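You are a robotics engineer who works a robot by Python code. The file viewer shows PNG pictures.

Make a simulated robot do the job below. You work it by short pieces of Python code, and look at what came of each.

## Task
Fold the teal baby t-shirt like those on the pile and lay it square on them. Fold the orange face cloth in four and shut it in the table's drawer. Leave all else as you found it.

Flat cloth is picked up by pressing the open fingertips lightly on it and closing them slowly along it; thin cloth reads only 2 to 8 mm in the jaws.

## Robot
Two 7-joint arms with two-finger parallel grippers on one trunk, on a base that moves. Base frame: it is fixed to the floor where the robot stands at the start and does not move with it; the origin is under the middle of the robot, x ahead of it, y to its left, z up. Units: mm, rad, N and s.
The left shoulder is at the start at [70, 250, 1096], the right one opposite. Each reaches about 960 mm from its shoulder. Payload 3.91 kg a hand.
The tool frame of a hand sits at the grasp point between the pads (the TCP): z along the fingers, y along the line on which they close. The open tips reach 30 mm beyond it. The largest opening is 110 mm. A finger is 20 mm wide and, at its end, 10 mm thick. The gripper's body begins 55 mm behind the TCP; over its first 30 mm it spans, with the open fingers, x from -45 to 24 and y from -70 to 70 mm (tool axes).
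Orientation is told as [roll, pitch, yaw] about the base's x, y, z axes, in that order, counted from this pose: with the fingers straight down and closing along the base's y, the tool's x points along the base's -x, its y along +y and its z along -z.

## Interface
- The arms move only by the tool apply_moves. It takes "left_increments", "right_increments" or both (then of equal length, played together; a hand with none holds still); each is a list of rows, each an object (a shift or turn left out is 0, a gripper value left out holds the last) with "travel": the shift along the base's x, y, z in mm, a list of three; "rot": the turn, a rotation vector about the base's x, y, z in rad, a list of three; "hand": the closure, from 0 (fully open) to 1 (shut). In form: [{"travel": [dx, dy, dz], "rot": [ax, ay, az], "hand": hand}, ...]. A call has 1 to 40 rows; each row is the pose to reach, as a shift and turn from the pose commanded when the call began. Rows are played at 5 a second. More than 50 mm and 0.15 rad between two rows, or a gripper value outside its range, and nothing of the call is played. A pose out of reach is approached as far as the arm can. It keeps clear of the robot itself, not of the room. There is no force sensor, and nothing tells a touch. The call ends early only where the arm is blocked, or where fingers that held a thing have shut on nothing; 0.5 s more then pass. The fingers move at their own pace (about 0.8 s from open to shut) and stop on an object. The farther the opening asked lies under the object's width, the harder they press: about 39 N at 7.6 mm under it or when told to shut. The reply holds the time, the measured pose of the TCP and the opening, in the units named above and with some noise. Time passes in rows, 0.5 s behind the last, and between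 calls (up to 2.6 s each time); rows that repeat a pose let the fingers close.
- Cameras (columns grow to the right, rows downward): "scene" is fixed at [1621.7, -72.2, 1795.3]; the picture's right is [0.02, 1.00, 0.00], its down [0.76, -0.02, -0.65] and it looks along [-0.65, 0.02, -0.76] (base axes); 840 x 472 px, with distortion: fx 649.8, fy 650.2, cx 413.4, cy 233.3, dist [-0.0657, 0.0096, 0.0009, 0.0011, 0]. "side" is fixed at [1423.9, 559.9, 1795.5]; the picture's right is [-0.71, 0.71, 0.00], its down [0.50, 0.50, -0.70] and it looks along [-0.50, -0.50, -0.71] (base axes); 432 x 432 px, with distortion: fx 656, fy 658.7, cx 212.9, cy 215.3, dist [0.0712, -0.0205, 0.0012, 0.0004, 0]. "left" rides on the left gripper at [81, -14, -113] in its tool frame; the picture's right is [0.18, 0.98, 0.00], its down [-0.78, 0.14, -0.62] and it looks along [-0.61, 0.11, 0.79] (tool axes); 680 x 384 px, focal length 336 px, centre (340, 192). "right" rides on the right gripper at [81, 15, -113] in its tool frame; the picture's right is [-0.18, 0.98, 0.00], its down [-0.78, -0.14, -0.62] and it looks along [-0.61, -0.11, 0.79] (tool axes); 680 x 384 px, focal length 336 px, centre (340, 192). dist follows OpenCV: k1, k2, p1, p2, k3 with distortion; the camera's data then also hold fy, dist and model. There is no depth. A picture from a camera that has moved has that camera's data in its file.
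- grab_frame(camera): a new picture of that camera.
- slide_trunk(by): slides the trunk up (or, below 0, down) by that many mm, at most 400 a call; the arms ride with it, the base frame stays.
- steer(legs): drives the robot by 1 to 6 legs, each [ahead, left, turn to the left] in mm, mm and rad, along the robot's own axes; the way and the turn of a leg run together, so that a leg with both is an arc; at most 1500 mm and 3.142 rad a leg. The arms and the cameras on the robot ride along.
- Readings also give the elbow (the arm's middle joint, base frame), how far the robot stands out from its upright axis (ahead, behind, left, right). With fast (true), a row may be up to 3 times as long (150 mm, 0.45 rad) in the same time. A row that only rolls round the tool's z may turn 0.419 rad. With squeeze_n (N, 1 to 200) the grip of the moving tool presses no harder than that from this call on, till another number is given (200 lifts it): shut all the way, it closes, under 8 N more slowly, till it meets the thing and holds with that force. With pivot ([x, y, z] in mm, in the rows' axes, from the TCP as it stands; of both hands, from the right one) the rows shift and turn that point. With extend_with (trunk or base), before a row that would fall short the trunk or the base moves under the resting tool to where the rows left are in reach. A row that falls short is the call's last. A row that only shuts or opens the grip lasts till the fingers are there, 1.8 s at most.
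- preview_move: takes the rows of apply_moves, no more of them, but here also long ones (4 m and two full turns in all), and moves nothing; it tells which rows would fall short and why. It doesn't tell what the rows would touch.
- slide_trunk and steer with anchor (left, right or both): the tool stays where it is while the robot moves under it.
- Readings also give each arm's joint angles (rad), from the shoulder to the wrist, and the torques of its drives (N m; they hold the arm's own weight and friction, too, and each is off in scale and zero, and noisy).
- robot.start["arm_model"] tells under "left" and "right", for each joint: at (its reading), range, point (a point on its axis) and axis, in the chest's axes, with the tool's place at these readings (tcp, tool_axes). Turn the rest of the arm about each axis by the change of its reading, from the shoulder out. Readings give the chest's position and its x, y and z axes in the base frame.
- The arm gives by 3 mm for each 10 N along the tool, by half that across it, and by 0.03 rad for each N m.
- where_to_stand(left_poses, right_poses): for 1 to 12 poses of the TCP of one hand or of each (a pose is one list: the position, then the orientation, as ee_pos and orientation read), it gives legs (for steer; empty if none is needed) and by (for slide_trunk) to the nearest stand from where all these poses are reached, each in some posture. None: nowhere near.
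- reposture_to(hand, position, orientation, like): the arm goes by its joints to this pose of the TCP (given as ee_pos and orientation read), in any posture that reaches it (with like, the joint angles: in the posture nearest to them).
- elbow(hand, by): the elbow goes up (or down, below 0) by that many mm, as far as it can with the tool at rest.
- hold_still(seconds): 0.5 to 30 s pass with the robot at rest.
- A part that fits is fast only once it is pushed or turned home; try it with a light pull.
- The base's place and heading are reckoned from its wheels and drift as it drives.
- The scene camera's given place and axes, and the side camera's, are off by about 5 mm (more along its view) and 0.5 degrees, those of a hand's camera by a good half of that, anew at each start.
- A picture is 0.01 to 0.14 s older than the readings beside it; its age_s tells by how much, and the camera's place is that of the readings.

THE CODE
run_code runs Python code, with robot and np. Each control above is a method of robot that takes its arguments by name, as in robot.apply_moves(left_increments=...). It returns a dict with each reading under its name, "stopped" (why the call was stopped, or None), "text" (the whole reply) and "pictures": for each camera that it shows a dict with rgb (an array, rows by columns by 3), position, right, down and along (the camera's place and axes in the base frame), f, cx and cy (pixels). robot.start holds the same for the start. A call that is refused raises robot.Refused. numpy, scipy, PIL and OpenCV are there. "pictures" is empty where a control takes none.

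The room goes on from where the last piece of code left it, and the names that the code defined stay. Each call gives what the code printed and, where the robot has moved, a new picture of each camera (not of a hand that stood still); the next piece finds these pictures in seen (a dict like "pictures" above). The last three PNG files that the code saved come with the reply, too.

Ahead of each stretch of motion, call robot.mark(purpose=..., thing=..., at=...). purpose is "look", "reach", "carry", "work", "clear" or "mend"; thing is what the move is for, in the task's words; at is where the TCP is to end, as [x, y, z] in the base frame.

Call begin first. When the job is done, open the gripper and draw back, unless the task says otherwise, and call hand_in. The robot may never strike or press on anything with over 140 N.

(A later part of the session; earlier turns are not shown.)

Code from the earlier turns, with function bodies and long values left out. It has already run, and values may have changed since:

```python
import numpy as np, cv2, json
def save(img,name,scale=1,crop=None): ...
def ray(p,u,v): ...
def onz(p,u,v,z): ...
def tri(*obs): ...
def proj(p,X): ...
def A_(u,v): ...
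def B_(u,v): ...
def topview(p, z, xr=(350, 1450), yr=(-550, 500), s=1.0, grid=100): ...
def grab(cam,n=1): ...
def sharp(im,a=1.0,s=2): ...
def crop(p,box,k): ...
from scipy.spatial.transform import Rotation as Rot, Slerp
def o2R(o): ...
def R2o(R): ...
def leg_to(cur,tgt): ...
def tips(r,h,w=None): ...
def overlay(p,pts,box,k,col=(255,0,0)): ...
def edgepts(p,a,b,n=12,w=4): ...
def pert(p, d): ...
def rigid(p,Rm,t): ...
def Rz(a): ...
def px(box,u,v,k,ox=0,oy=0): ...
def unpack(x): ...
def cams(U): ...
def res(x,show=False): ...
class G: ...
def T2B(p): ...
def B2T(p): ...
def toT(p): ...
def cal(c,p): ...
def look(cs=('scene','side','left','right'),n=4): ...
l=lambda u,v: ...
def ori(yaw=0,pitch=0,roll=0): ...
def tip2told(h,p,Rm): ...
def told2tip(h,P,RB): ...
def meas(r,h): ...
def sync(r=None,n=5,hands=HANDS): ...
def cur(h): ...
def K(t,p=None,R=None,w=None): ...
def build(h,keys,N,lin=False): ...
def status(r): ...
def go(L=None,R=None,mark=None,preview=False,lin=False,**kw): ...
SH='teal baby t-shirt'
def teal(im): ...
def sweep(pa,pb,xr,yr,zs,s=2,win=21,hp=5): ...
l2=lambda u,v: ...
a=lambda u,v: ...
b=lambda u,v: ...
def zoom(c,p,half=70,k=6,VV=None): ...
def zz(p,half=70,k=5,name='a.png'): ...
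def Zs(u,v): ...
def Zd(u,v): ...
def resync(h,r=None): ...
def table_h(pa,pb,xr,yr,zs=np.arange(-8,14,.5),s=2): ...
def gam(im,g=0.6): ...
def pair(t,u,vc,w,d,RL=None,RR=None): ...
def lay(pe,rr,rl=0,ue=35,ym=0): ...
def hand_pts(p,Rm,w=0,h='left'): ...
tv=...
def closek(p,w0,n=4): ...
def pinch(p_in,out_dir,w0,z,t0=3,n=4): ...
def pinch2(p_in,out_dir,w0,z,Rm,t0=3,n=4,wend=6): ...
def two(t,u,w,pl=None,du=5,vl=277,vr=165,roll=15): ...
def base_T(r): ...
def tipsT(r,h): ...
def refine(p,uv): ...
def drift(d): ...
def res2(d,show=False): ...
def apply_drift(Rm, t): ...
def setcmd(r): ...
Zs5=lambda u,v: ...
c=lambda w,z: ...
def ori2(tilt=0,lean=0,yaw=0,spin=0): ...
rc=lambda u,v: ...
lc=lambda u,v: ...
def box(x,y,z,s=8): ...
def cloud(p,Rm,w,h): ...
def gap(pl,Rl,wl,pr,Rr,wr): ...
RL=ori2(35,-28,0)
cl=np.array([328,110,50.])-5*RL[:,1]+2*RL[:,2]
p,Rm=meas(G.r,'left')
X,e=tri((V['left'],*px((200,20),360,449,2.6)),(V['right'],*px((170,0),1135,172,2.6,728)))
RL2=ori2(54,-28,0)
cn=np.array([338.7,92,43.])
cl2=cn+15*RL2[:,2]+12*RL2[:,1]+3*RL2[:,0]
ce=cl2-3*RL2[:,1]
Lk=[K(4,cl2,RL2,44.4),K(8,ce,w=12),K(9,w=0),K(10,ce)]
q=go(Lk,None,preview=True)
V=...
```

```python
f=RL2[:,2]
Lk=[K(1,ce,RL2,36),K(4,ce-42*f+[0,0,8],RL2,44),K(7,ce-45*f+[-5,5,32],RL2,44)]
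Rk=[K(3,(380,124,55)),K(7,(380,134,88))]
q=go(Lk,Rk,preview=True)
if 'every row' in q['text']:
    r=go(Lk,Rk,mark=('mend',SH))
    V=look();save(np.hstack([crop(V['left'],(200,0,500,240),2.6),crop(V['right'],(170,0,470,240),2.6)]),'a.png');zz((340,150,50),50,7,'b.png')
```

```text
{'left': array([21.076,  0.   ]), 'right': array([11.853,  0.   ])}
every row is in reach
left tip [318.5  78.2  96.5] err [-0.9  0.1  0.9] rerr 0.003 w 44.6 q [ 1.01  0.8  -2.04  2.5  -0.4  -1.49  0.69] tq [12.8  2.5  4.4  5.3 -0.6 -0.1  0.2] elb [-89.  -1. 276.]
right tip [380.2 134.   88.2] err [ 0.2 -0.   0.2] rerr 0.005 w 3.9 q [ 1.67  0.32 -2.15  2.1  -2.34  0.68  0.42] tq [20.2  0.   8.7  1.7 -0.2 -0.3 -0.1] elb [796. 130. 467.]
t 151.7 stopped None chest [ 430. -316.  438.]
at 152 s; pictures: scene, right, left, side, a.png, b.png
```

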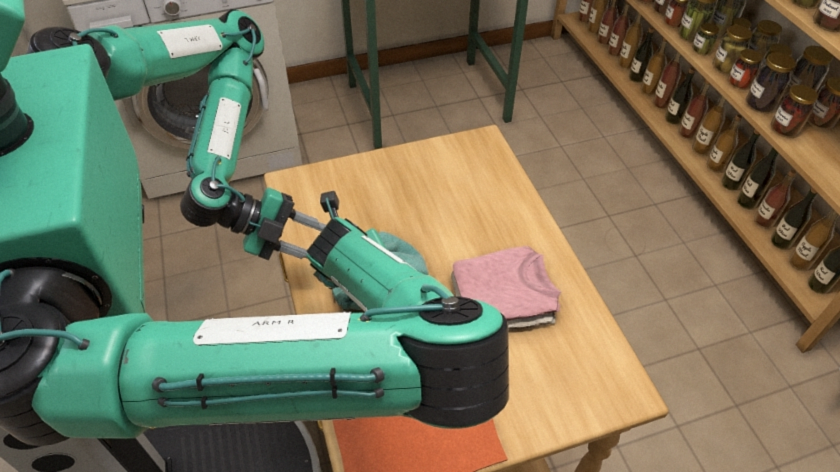

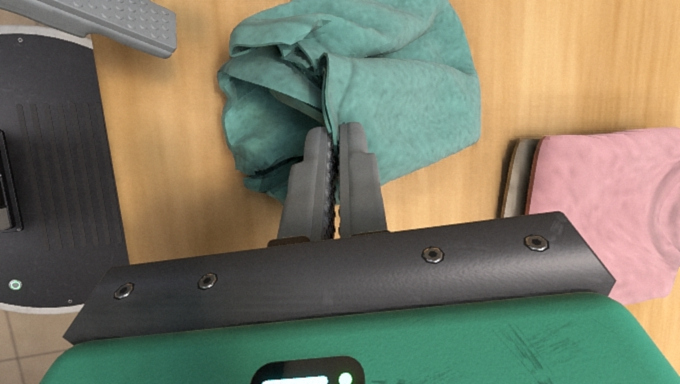

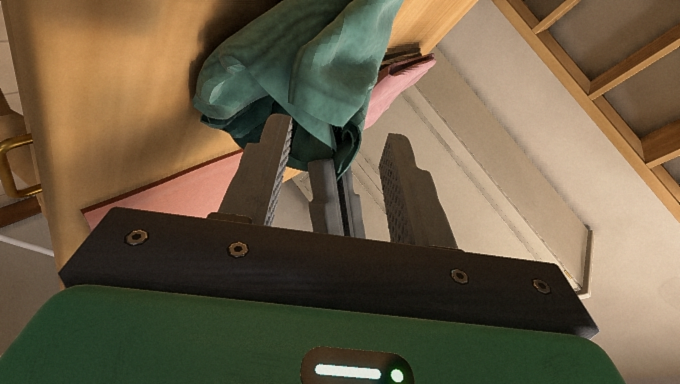

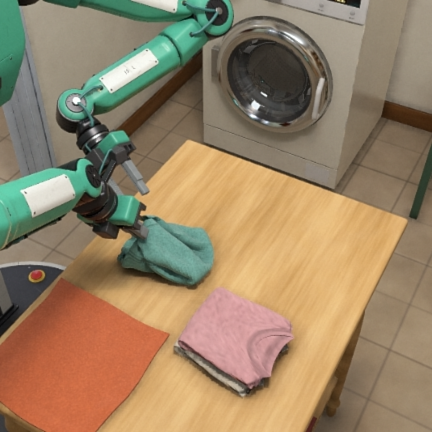

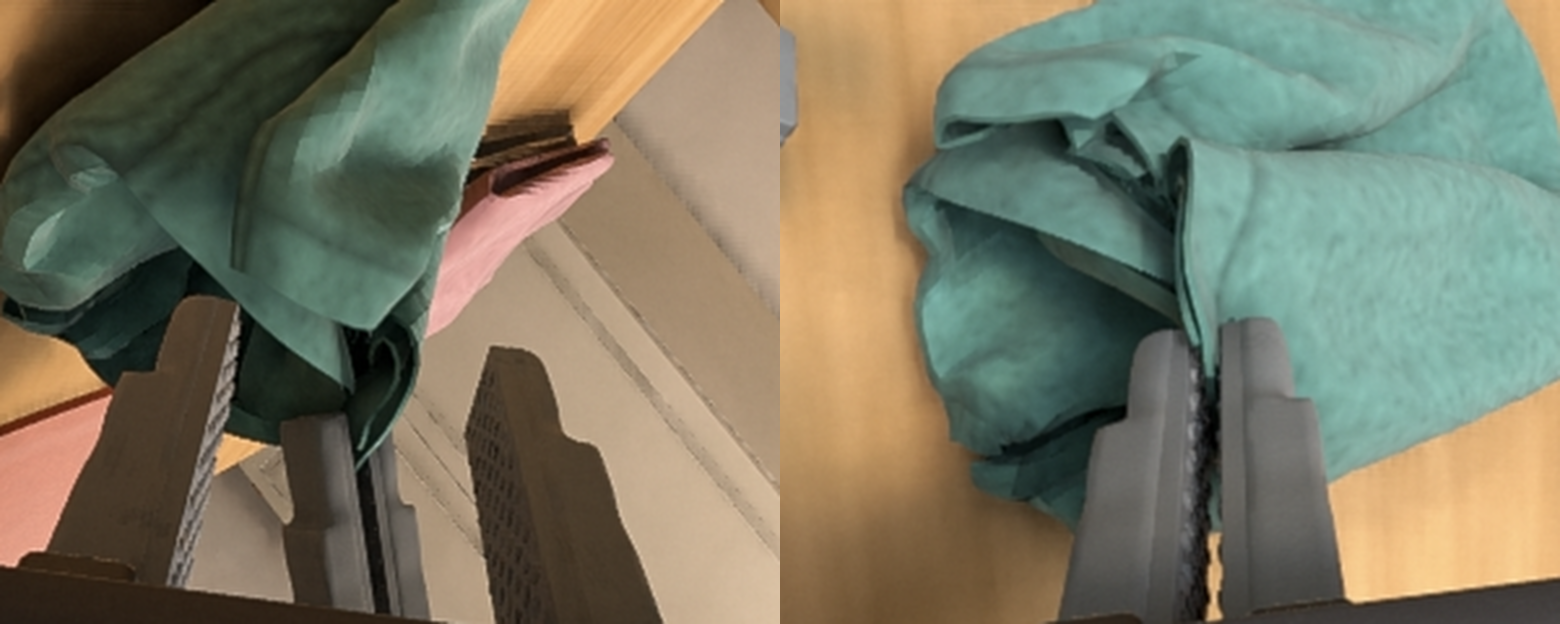

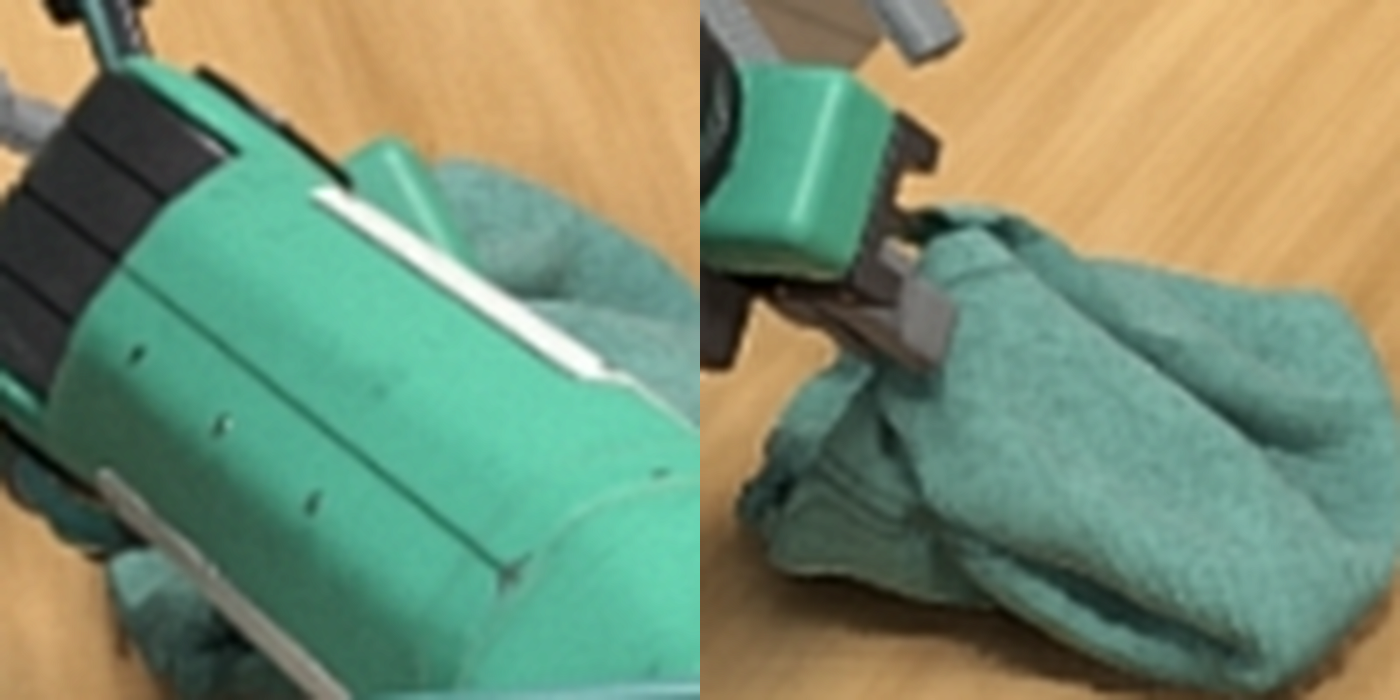

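```python
Rr=cur('right')[1];f=Rr[:,2]
Rk=[K(3,(366,128,52),Rr,0),K(4,(366,128,52),Rr,30),K(7,np.array([366,128,52.])-45*f,Rr,30),K(13,(500,90,140),ori(45),44)]
Lk=[K(3,(300,72,105),RL2),K(13,(305,120,125),ori(80,-8,0),50)]
q=go(Lk,Rk,preview=True)
if 'every row' in q['text']:
    r=go(Lk,Rk,mark=('mend',SH))
    V=look();save(np.hstack([crop(V['left'],(170,0,470,240),2.6),crop(V['right'],(300,0,600,240),2.6)]),'a.png');zz((340,160,30),50,7,'b.png')
```

```text
{'left': array([10.613,  0.153]), 'right': array([26.535,  0.135])}
left hand would fall short: row 2, 3, 4, 5, 6, 7, 8, 9 (row 2: joint 4 at its end (1 is at the shoulder); short by 8.0 mm and 0.0 rad; another posture of the arm reaches the last pose; with extend_with the robot looks for a place from which the rows are in reach)
at 155 s; pictures: scene, side
```

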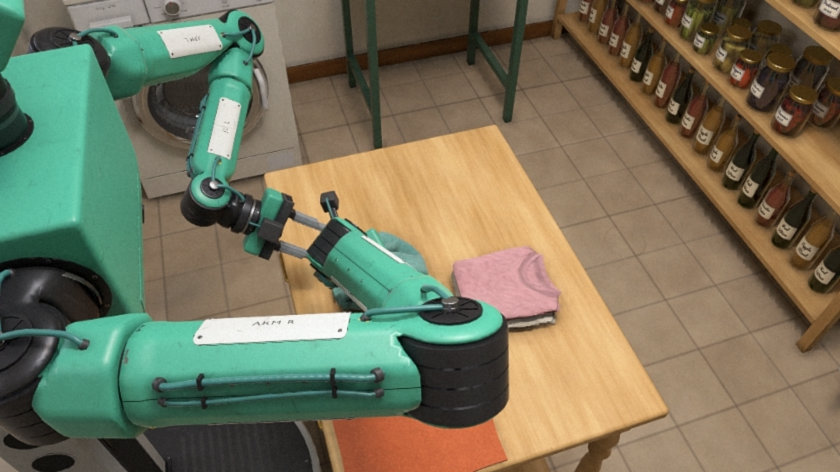

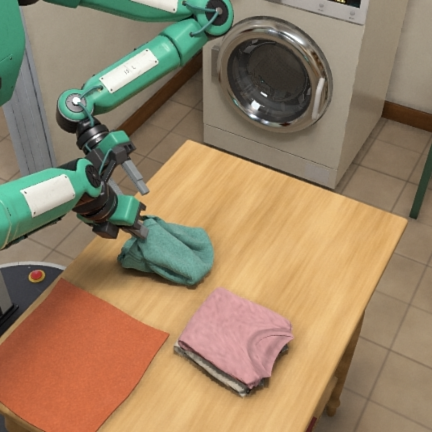

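```python
def path(h,keys,N):
    if not keys: 
        p,Rm=cur(h);return [(p,Rm,G.w[h])]*N
    rows=build(h,keys,N)[0];P0,RB0=G.cmd[h]
    return [(*told2tip(h,P0+np.array(q['travel']),Rot.from_rotvec(q['rot']).as_matrix()@RB0),110*(1-q['hand']) if 'hand' in q else G.w[h]) for q in rows]
def check(L,R):
    N=int(max(k[0] for ks in(L,R) if ks for k in ks));a=path('left',L,N);b=path('right',R,N)
    g=[gap(*x,*y) for x,y in zip(a,b)];print('min gap',min(g),'at row',int(np.argmin(g))+1)
    q=go(L,R,preview=True);return 'every row' in q['text'] and min(g)>10
Lk=[K(4,(285,125,108),ori2(32,-25,12)),K(8,(280,140,118)),K(15,(308,130,125),ori(80,-8,0),50)]
if check(Lk,Rk):
    r=go(Lk,Rk,mark=('mend',SH))
    V=look();save(np.hstack([crop(V['left'],(170,0,470,240),2.6),crop(V['right'],(300,0,600,240),2.6)]),'a.png');zz((340,160,30),50,7,'b.png')
```

```text
min gap 35.3 at row 5
{'left': array([21.711,  0.115]), 'right': array([26.535,  0.135])}
every row is in reach
left tip [306.8 129.7 125. ] err [-1.2 -0.3 -0. ] rerr 0.007 w 50.6 q [ 1.33  0.78 -1.58  2.17  1.35 -1.38  1.23] tq [20.2  1.2  7.9  1.2  0.  -0.   0.1] elb [-82.  46. 367.]
right tip [500.5  88.9 140.6] err [ 0.5 -1.1  0.6] rerr 0.004 w 44.4 q [ 2.02  0.29 -2.26  2.18 -1.49  0.9  -0.66] tq [19.   0.7  7.  -0.2 -0.  -0.   0. ] elb [786. 101. 594.]
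t 160.9 stopped None chest [ 430. -315.  438.]
at 161 s; pictures: scene, right, left, side, a.png, b.png
```

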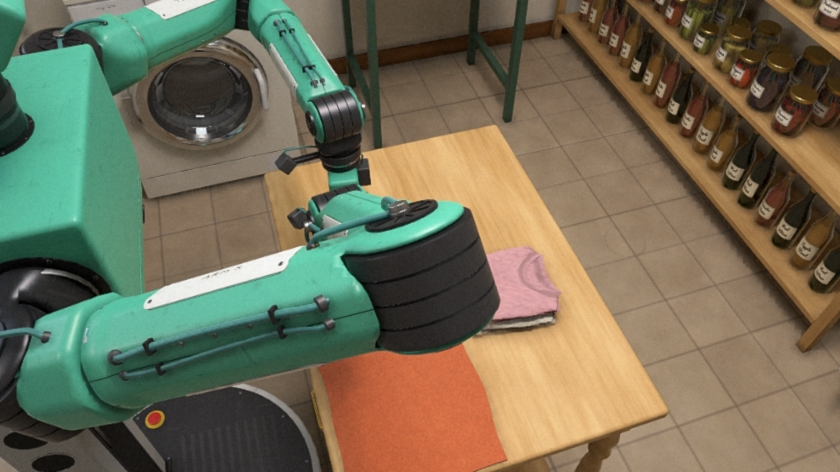

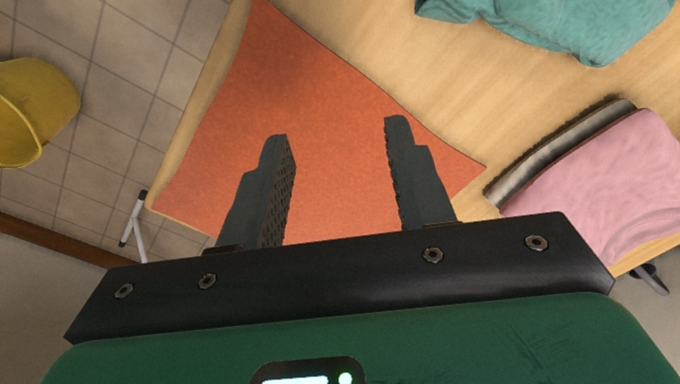

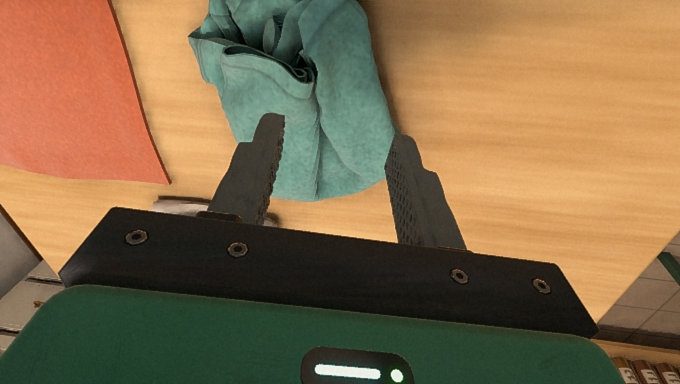

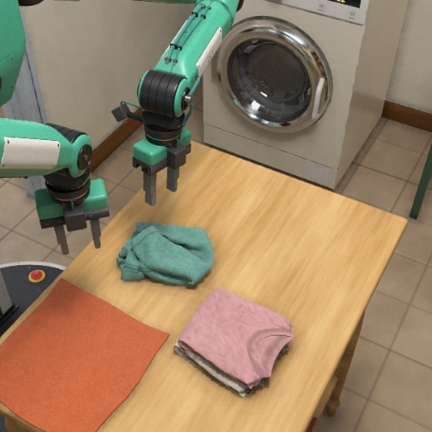

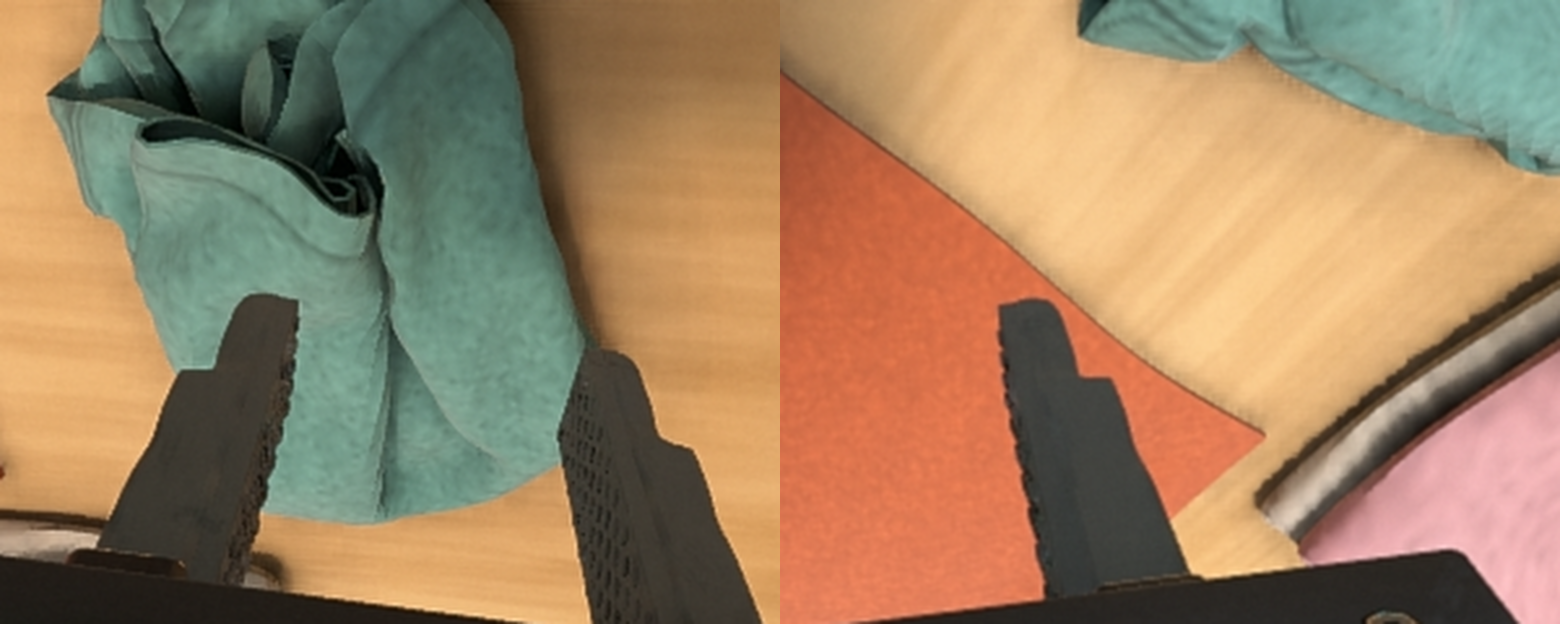

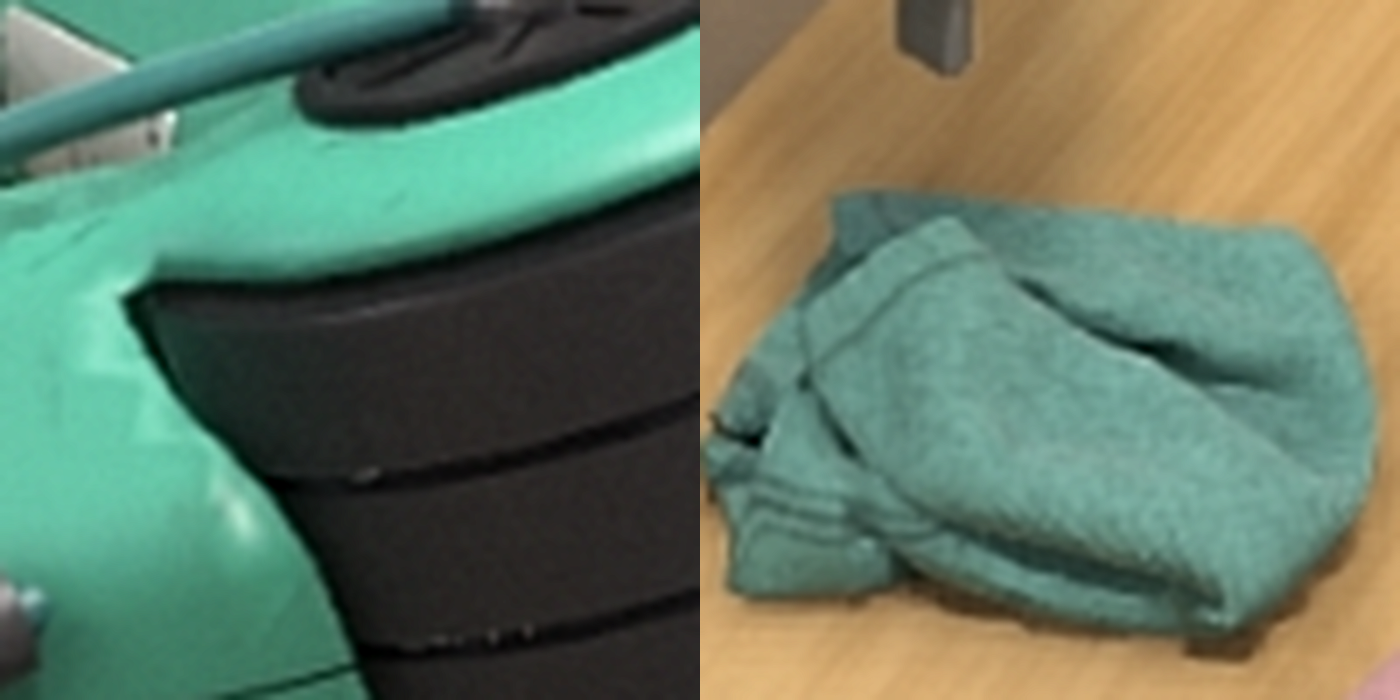

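```python
lc=lambda u,v:(V['left'],*px((170,0),u,v,2.6))
print('ridgeR',tri(lc(372,212),Zd(947,218)),'st',tri(lc(362,255),Zd(995,257)),'cornerR',tri(lc(133,140),Zd(803,310)),'cornerL',tri(lc(360,8),Zd(833,200)),'shR',tri(lc(48,97),Zd(728,520)),'valley',tri(lc(385,300),Zd(1030,285)))
ims=[topview(V[c],50,(250,450),(50,290),3,50) for c in('left','side')]
save(np.hstack(ims),'a.png')
```

```text
ridgeR (array([332.6, 122.8,  61.1]), [1.9, 1.9]) st (array([335.5, 138.1,  54.9]), [0.2, 0.2]) cornerR (array([386.6, 109.3,  65.7]), [0.0, 0.0]) cornerL (array([335.1,  82.5,  49.4]), [0.2, 0.2]) shR (array([430.7, 111.2,  23.2]), [0.8, 0.8]) valley (array([332.9, 150.8,  49. ]), [2.5, 2.5])
at 161 s; pictures: a.png
```

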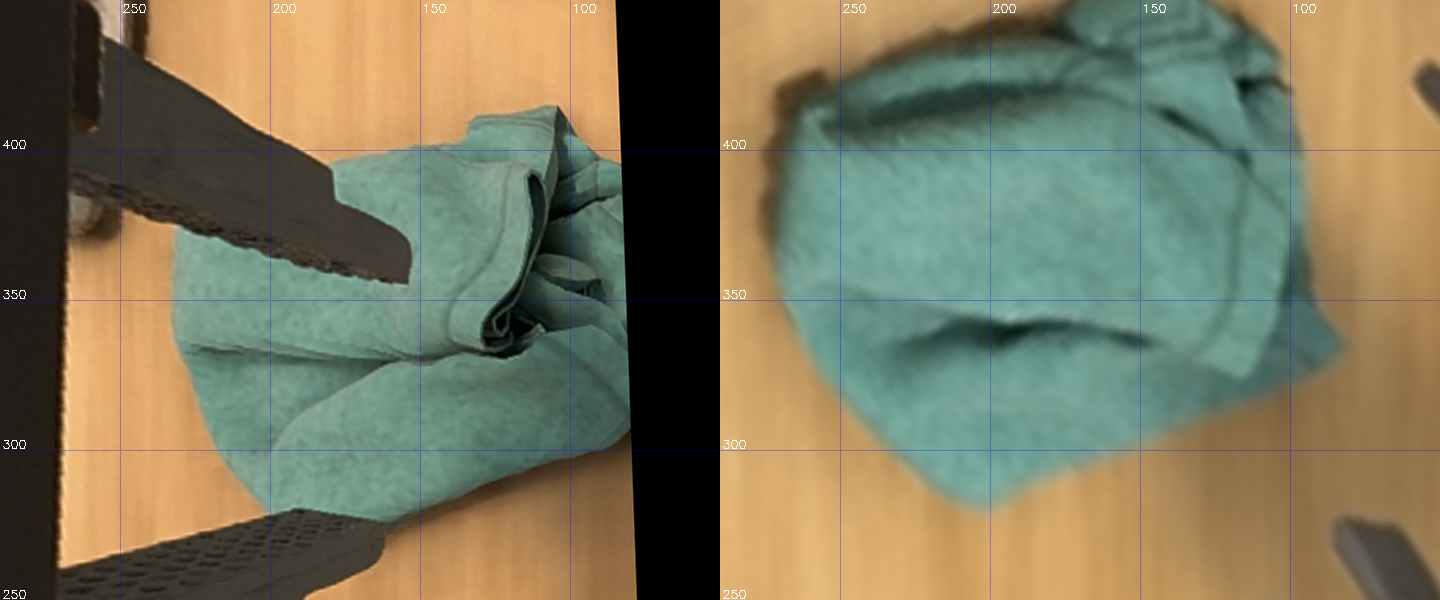

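```python
G.w['left']=50.6
RLp=ori2(20,0,0,90);cp=np.array([344,142,40.])
Lk=[K(4,cp-45*RLp[:,2],RLp,46),K(7,cp,RLp,46),K(11,cp,w=12),K(12,w=0),K(13,cp)]
Rk=[K(8,(600,70,140),ori(70))]
if check(Lk,Rk):
    r=go(Lk,Rk,mark=('mend',SH))
    if r['left_width']>1.5: r=go([K(4,(338,165,100),ori2(10,0,0,90))],None,mark=('mend',SH))
    V=look();save(np.hstack([crop(V['left'],(170,0,470,240),2.6),crop(V['right'],(380,0,680,240),2.6)]),'a.png');zz((340,160,50),55,6.5,'b.png')
```

```text
min gap 53.4 at row 3
{'left': array([20.087,  0.101]), 'right': array([18.723,  0.055])}
every row is in reach
left tip [342.8 141.9  39.8] err [-1.2 -0.1 -0.2] rerr 0.003 w 6.0 q [ 1.2   0.59 -1.76  2.16  0.74 -1.46  1.7 ] tq [18.6  1.8  8.1  2.8 -0.3 -0.   0.2] elb [-20.  75. 309.]
right tip [599.5  69.7 140.3] err [-0.5 -0.3  0.3] rerr 0.004 w 44.4 q [ 1.92  0.68 -2.21  2.34 -1.66  1.09 -1.2 ] tq [16.8 -2.1  7.3  0.7  0.   0.   0. ] elb [924.  50. 536.]
t 170.3 stopped None chest [ 431. -316.  437.]
left tip [336.9 164.9 100. ] err [-1.1 -0.1  0. ] rerr 0.004 w 6.0 q [ 1.32  0.61 -1.64  2.09  1.11 -1.48  1.53] tq [21.4  1.2  8.8  0.6  0.  -0.   0.1] elb [-27.  85. 353.]
right tip [599.5  69.5 140.3] err [-0.5 -0.5  0.3] rerr 0.004 w 44.4 q [ 1.92  0.68 -2.21  2.34 -1.66  1.09 -1.2 ] tq [17.8 -1.7  7.2  1.4 -0.   0.   0. ] elb [923.  51. 537.]
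t 171.6 stopped None chest [ 431. -316.  438.]
at 172 s; pictures: scene, right, left, side, a.png, b.png
```

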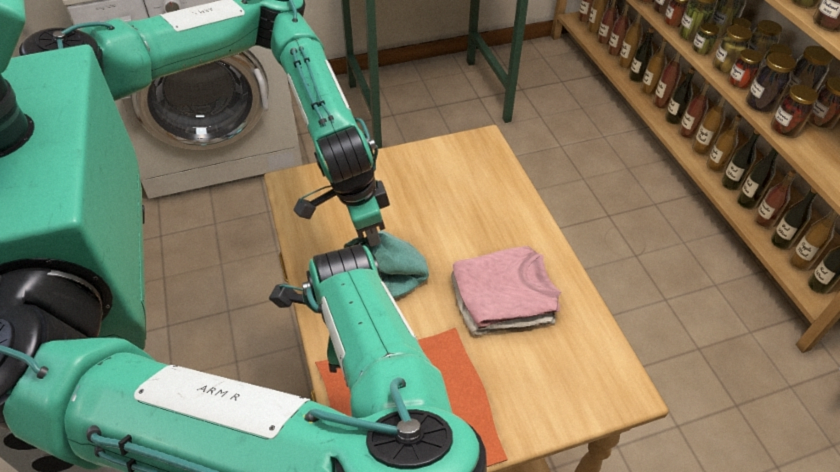

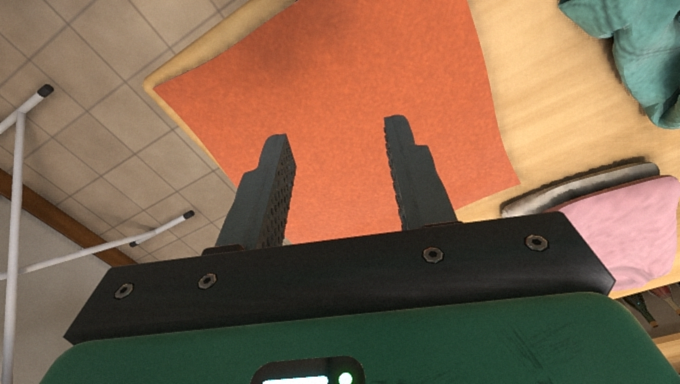

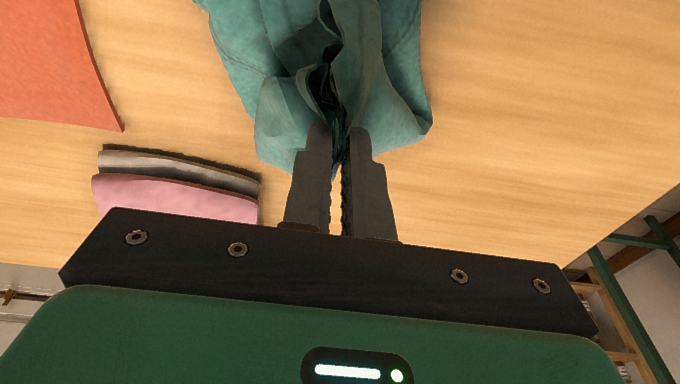

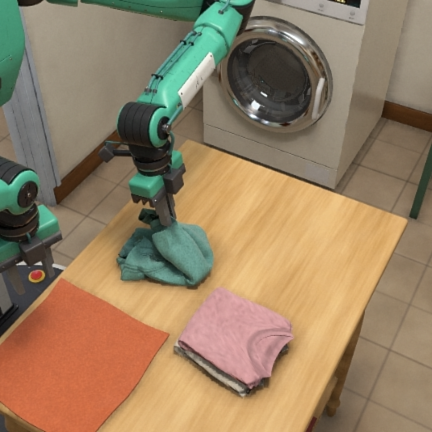

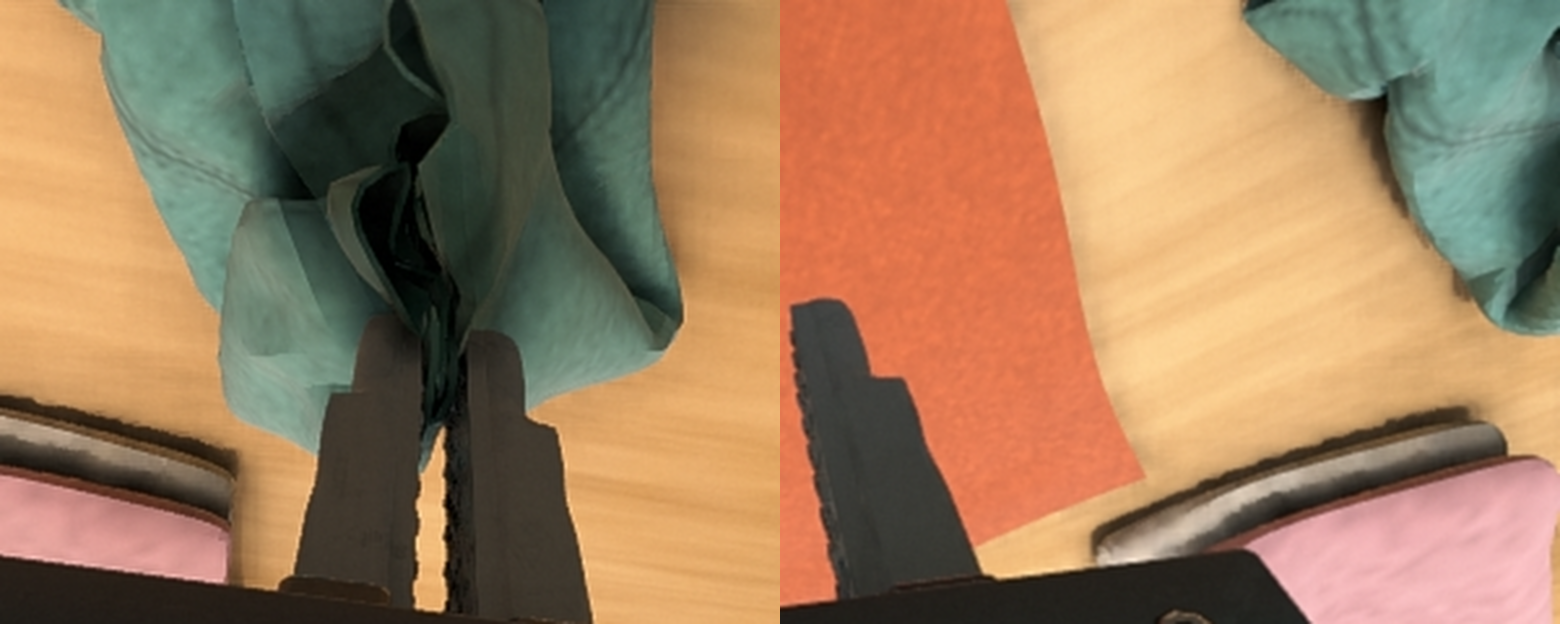

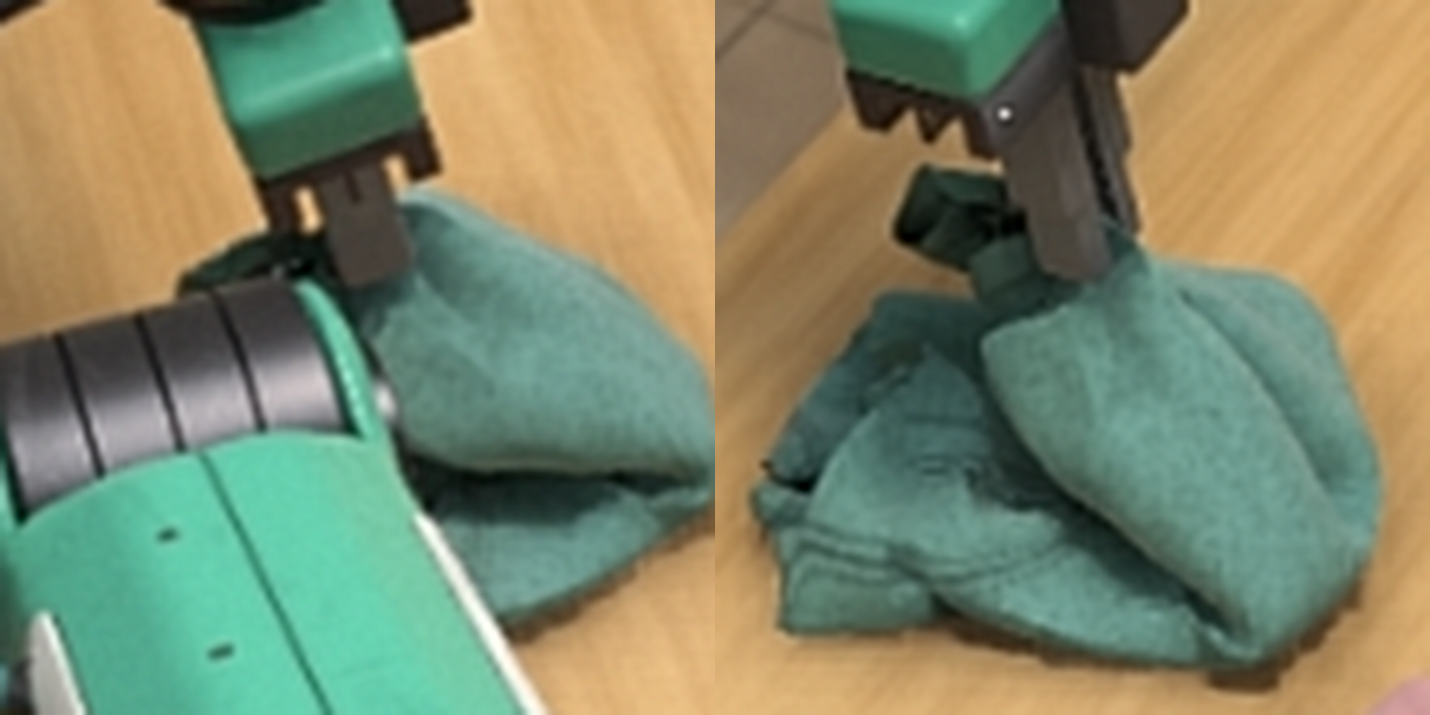

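```python
r=go([K(5,(335,222,160),ori2(-12,0,0,90))],None,mark=('mend',SH))
def drive(tgt,mark,**kw):
    b=base_T(G.r);robot.mark(purpose=mark[0],thing=mark[1],at=[float(round(x)) for x in np.array(G.r['left_ee_pos'])+Rz(G.th)@np.array([tgt[0]-b[0],tgt[1]-b[1],0])])
    r=robot.steer(legs=[leg_to(b,tgt)],**kw);G.r=r;G.head=r['robot x, y, heading'][2];setcmd(r);status(r);print('base',base_T(r),r.get('cut short'));return r
r=drive((300,-292,np.pi/2),('mend',SH))
p=cur('left')[0]
Lk=[K(4,(220,325,120)),K(8,(238,392,42),ori2(-22,0,0,90))]
if check(Lk,None):
    r=go(Lk,None,mark=('mend',SH))
V=look();zz((260,250,20),90,4,'b.png');tv(z=20,xr=(100,480),yr=(30,450),s=1.7)
```

```text
left tip [333.6 222.2 159.8] err [-1.4  0.2 -0.2] rerr 0.006 w 5.3 q [ 1.4   0.53 -1.5   1.7   1.62 -1.65  1.19] tq [24.3  1.4  9.5  0.9  0.1 -0.   0.3] elb [  0. 106. 379.]
right tip [599.6  69.8 140.1] err [-0.4 -0.2  0.1] rerr 0.005 w 44.4 q [ 1.92  0.68 -2.21  2.34 -1.66  1.09 -1.2 ] tq [17.8 -1.4  7.   1.5  0.  -0.   0. ] elb [923.  51. 537.]
t 173.2 stopped None chest [ 431. -315.  438.]
left tip [194.5 248.1 160. ] err [0. 0. 0.] rerr 0.0 w 5.3 q [ 1.4   0.53 -1.5   1.71  1.61 -1.65  1.19] tq [24.9  0.6  8.6  0.4  0.2 -0.   0.3] elb [-136.  127.  379.]
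right tip [462.2  99.1 140.3] err [0. 0. 0.] rerr 0.0 w 44.4 q [ 1.92  0.68 -2.21  2.34 -1.66  1.09 -1.2 ] tq [17.3 -2.   7.2  1.6  0.   0.1  0. ] elb [787.  84. 537.]
t 175.0 stopped None chest [ 298. -288.  438.]
base [ 299.2836 -294.4247    1.5752] None
min gap 171.2 at row 1
{'left': array([35.044,  0.022])}
every row is in reach
left tip [240.7 391.9  41.4] err [ 2.7 -0.1 -0.6] rerr 0.002 w 5.3 q [ 1.29  0.04 -1.52  0.63  1.59 -1.68  0.6 ] tq [30.9  0.6  5.4 -0.2  0.2 -0.3  0.2] elb [ 53. 162. 328.]
right tip [464.2  98.8 140.1] err [ 2.  -0.3 -0.2] rerr 0.001 w 44.4 q [ 1.92  0.68 -2.21  2.34 -1.67  1.09 -1.2 ] tq [17.1 -1.6  7.4  1.   0.  -0.   0. ] elb [787.  83. 537.]
t 177.3 stopped None chest [ 300. -287.  438.]
at 178 s; pictures: scene, right, left, side, b.png, a.png
```

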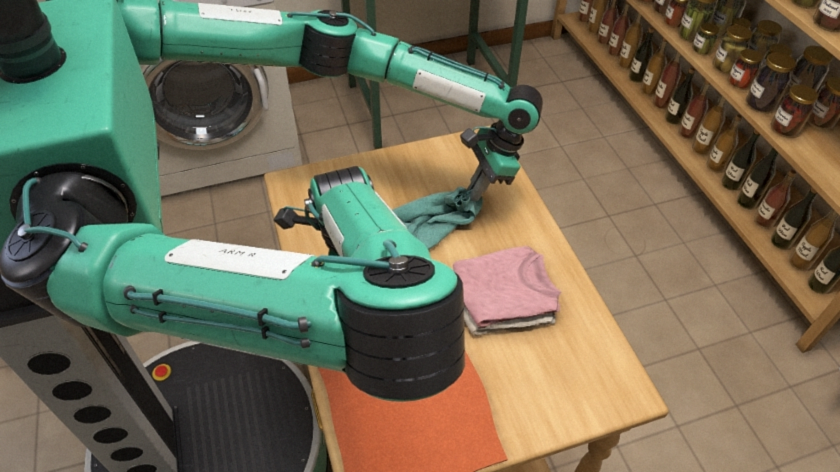

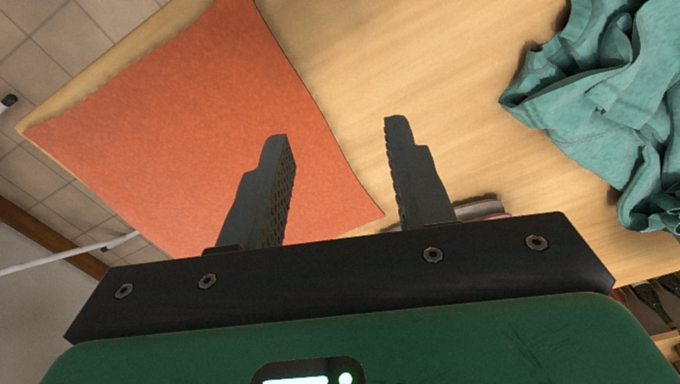

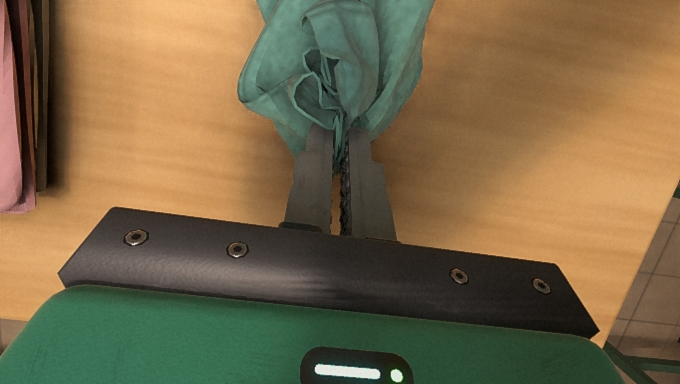

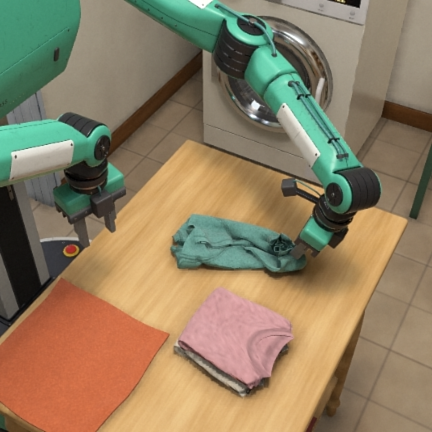

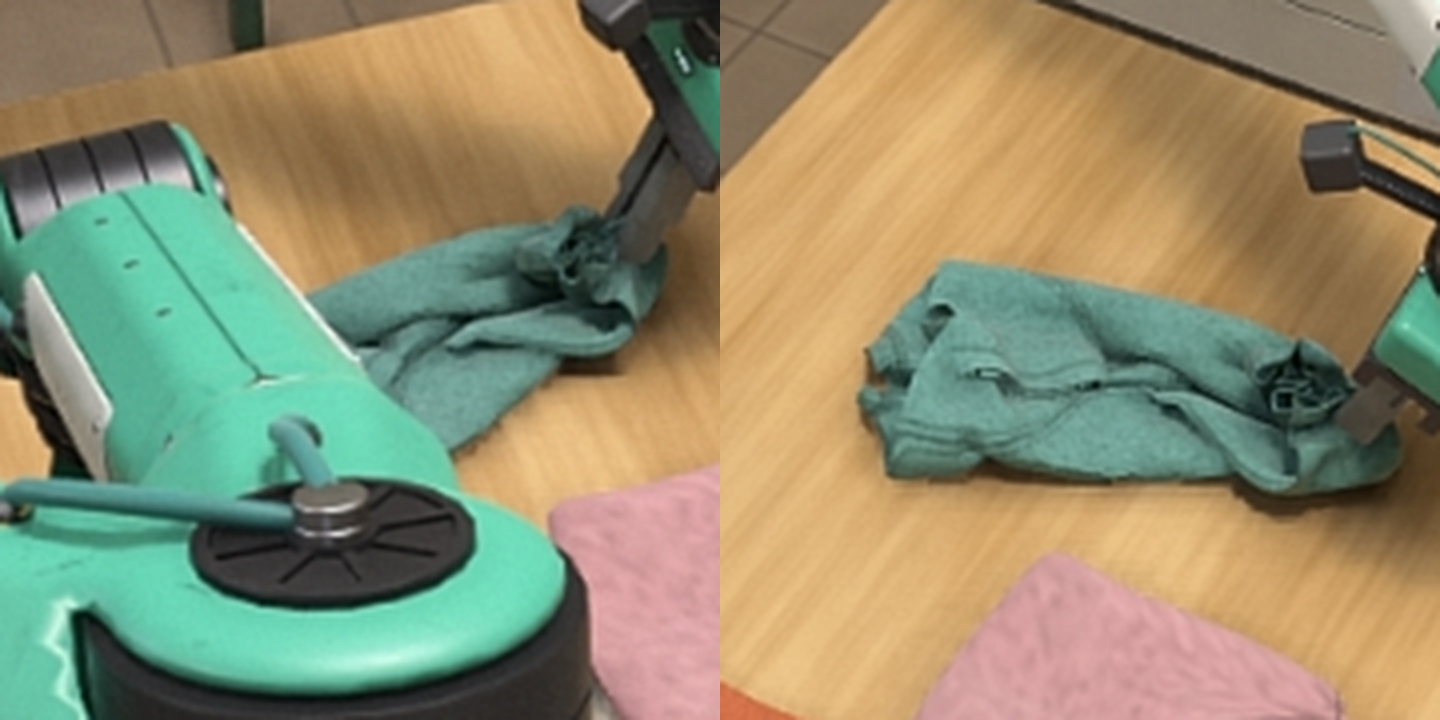

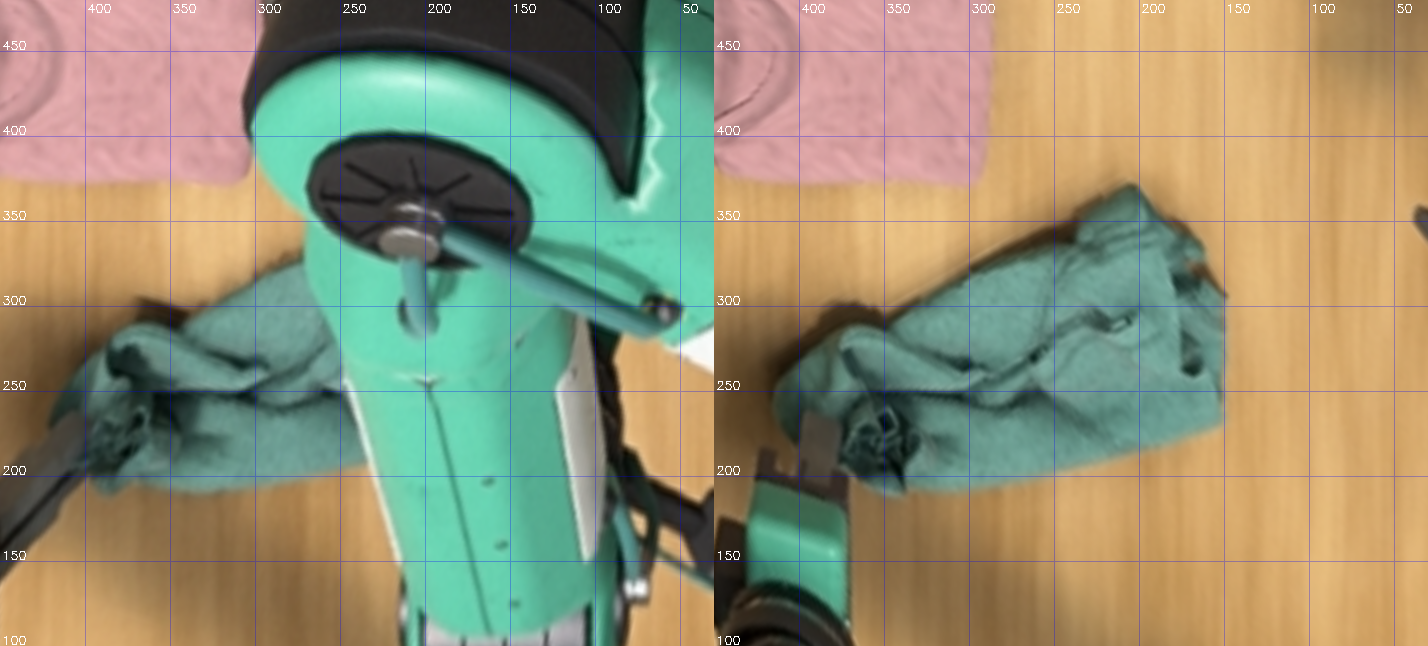

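```python
Lk=[K(1,(238,392,42),ori2(-22,0,0,90),40),K(4,(238,398,100),ori2(-10,0,0,90)),K(13,(200,165,120),ori(75,-12,0),44)]
Rk=[K(13,(400,150,125),ori(100,12,0),44)]
if check(Lk,Rk):
    r=go(Lk,Rk,mark=('mend',SH))
V=look();zz((280,260,20),70,5,'b.png');save(np.vstack([crop(V['left'],(60,0,460,240),3.2),crop(V['right'],(230,0,630,240),3.2)]),'a.png')
```

```text
min gap 86.3 at row 12
{'left': array([39.935,  0.07 ]), 'right': array([9.063, 0.043])}
every row is in reach
left tip [200.4 163.8 120.2] err [ 0.4 -1.2  0.2] rerr 0.005 w 43.2 q [ 1.28  0.74 -1.54  2.13  1.34 -1.33  1.12] tq [19.9  2.1  9.   1.1  0.   0.1  0.1] elb [-204.   76.  351.]
right tip [400.8 150.1 124.6] err [ 0.8  0.1 -0.4] rerr 0.004 w 44.4 q [ 1.82  0.63 -2.15  2.17 -1.63  0.9  -1.83] tq [19.2 -0.6  8.3  1.1  0.1 -0.2  0.1] elb [771. 102. 510.]
t 183.4 stopped None chest [ 299. -288.  439.]
at 183 s; pictures: scene, right, left, side, b.png, a.png
```

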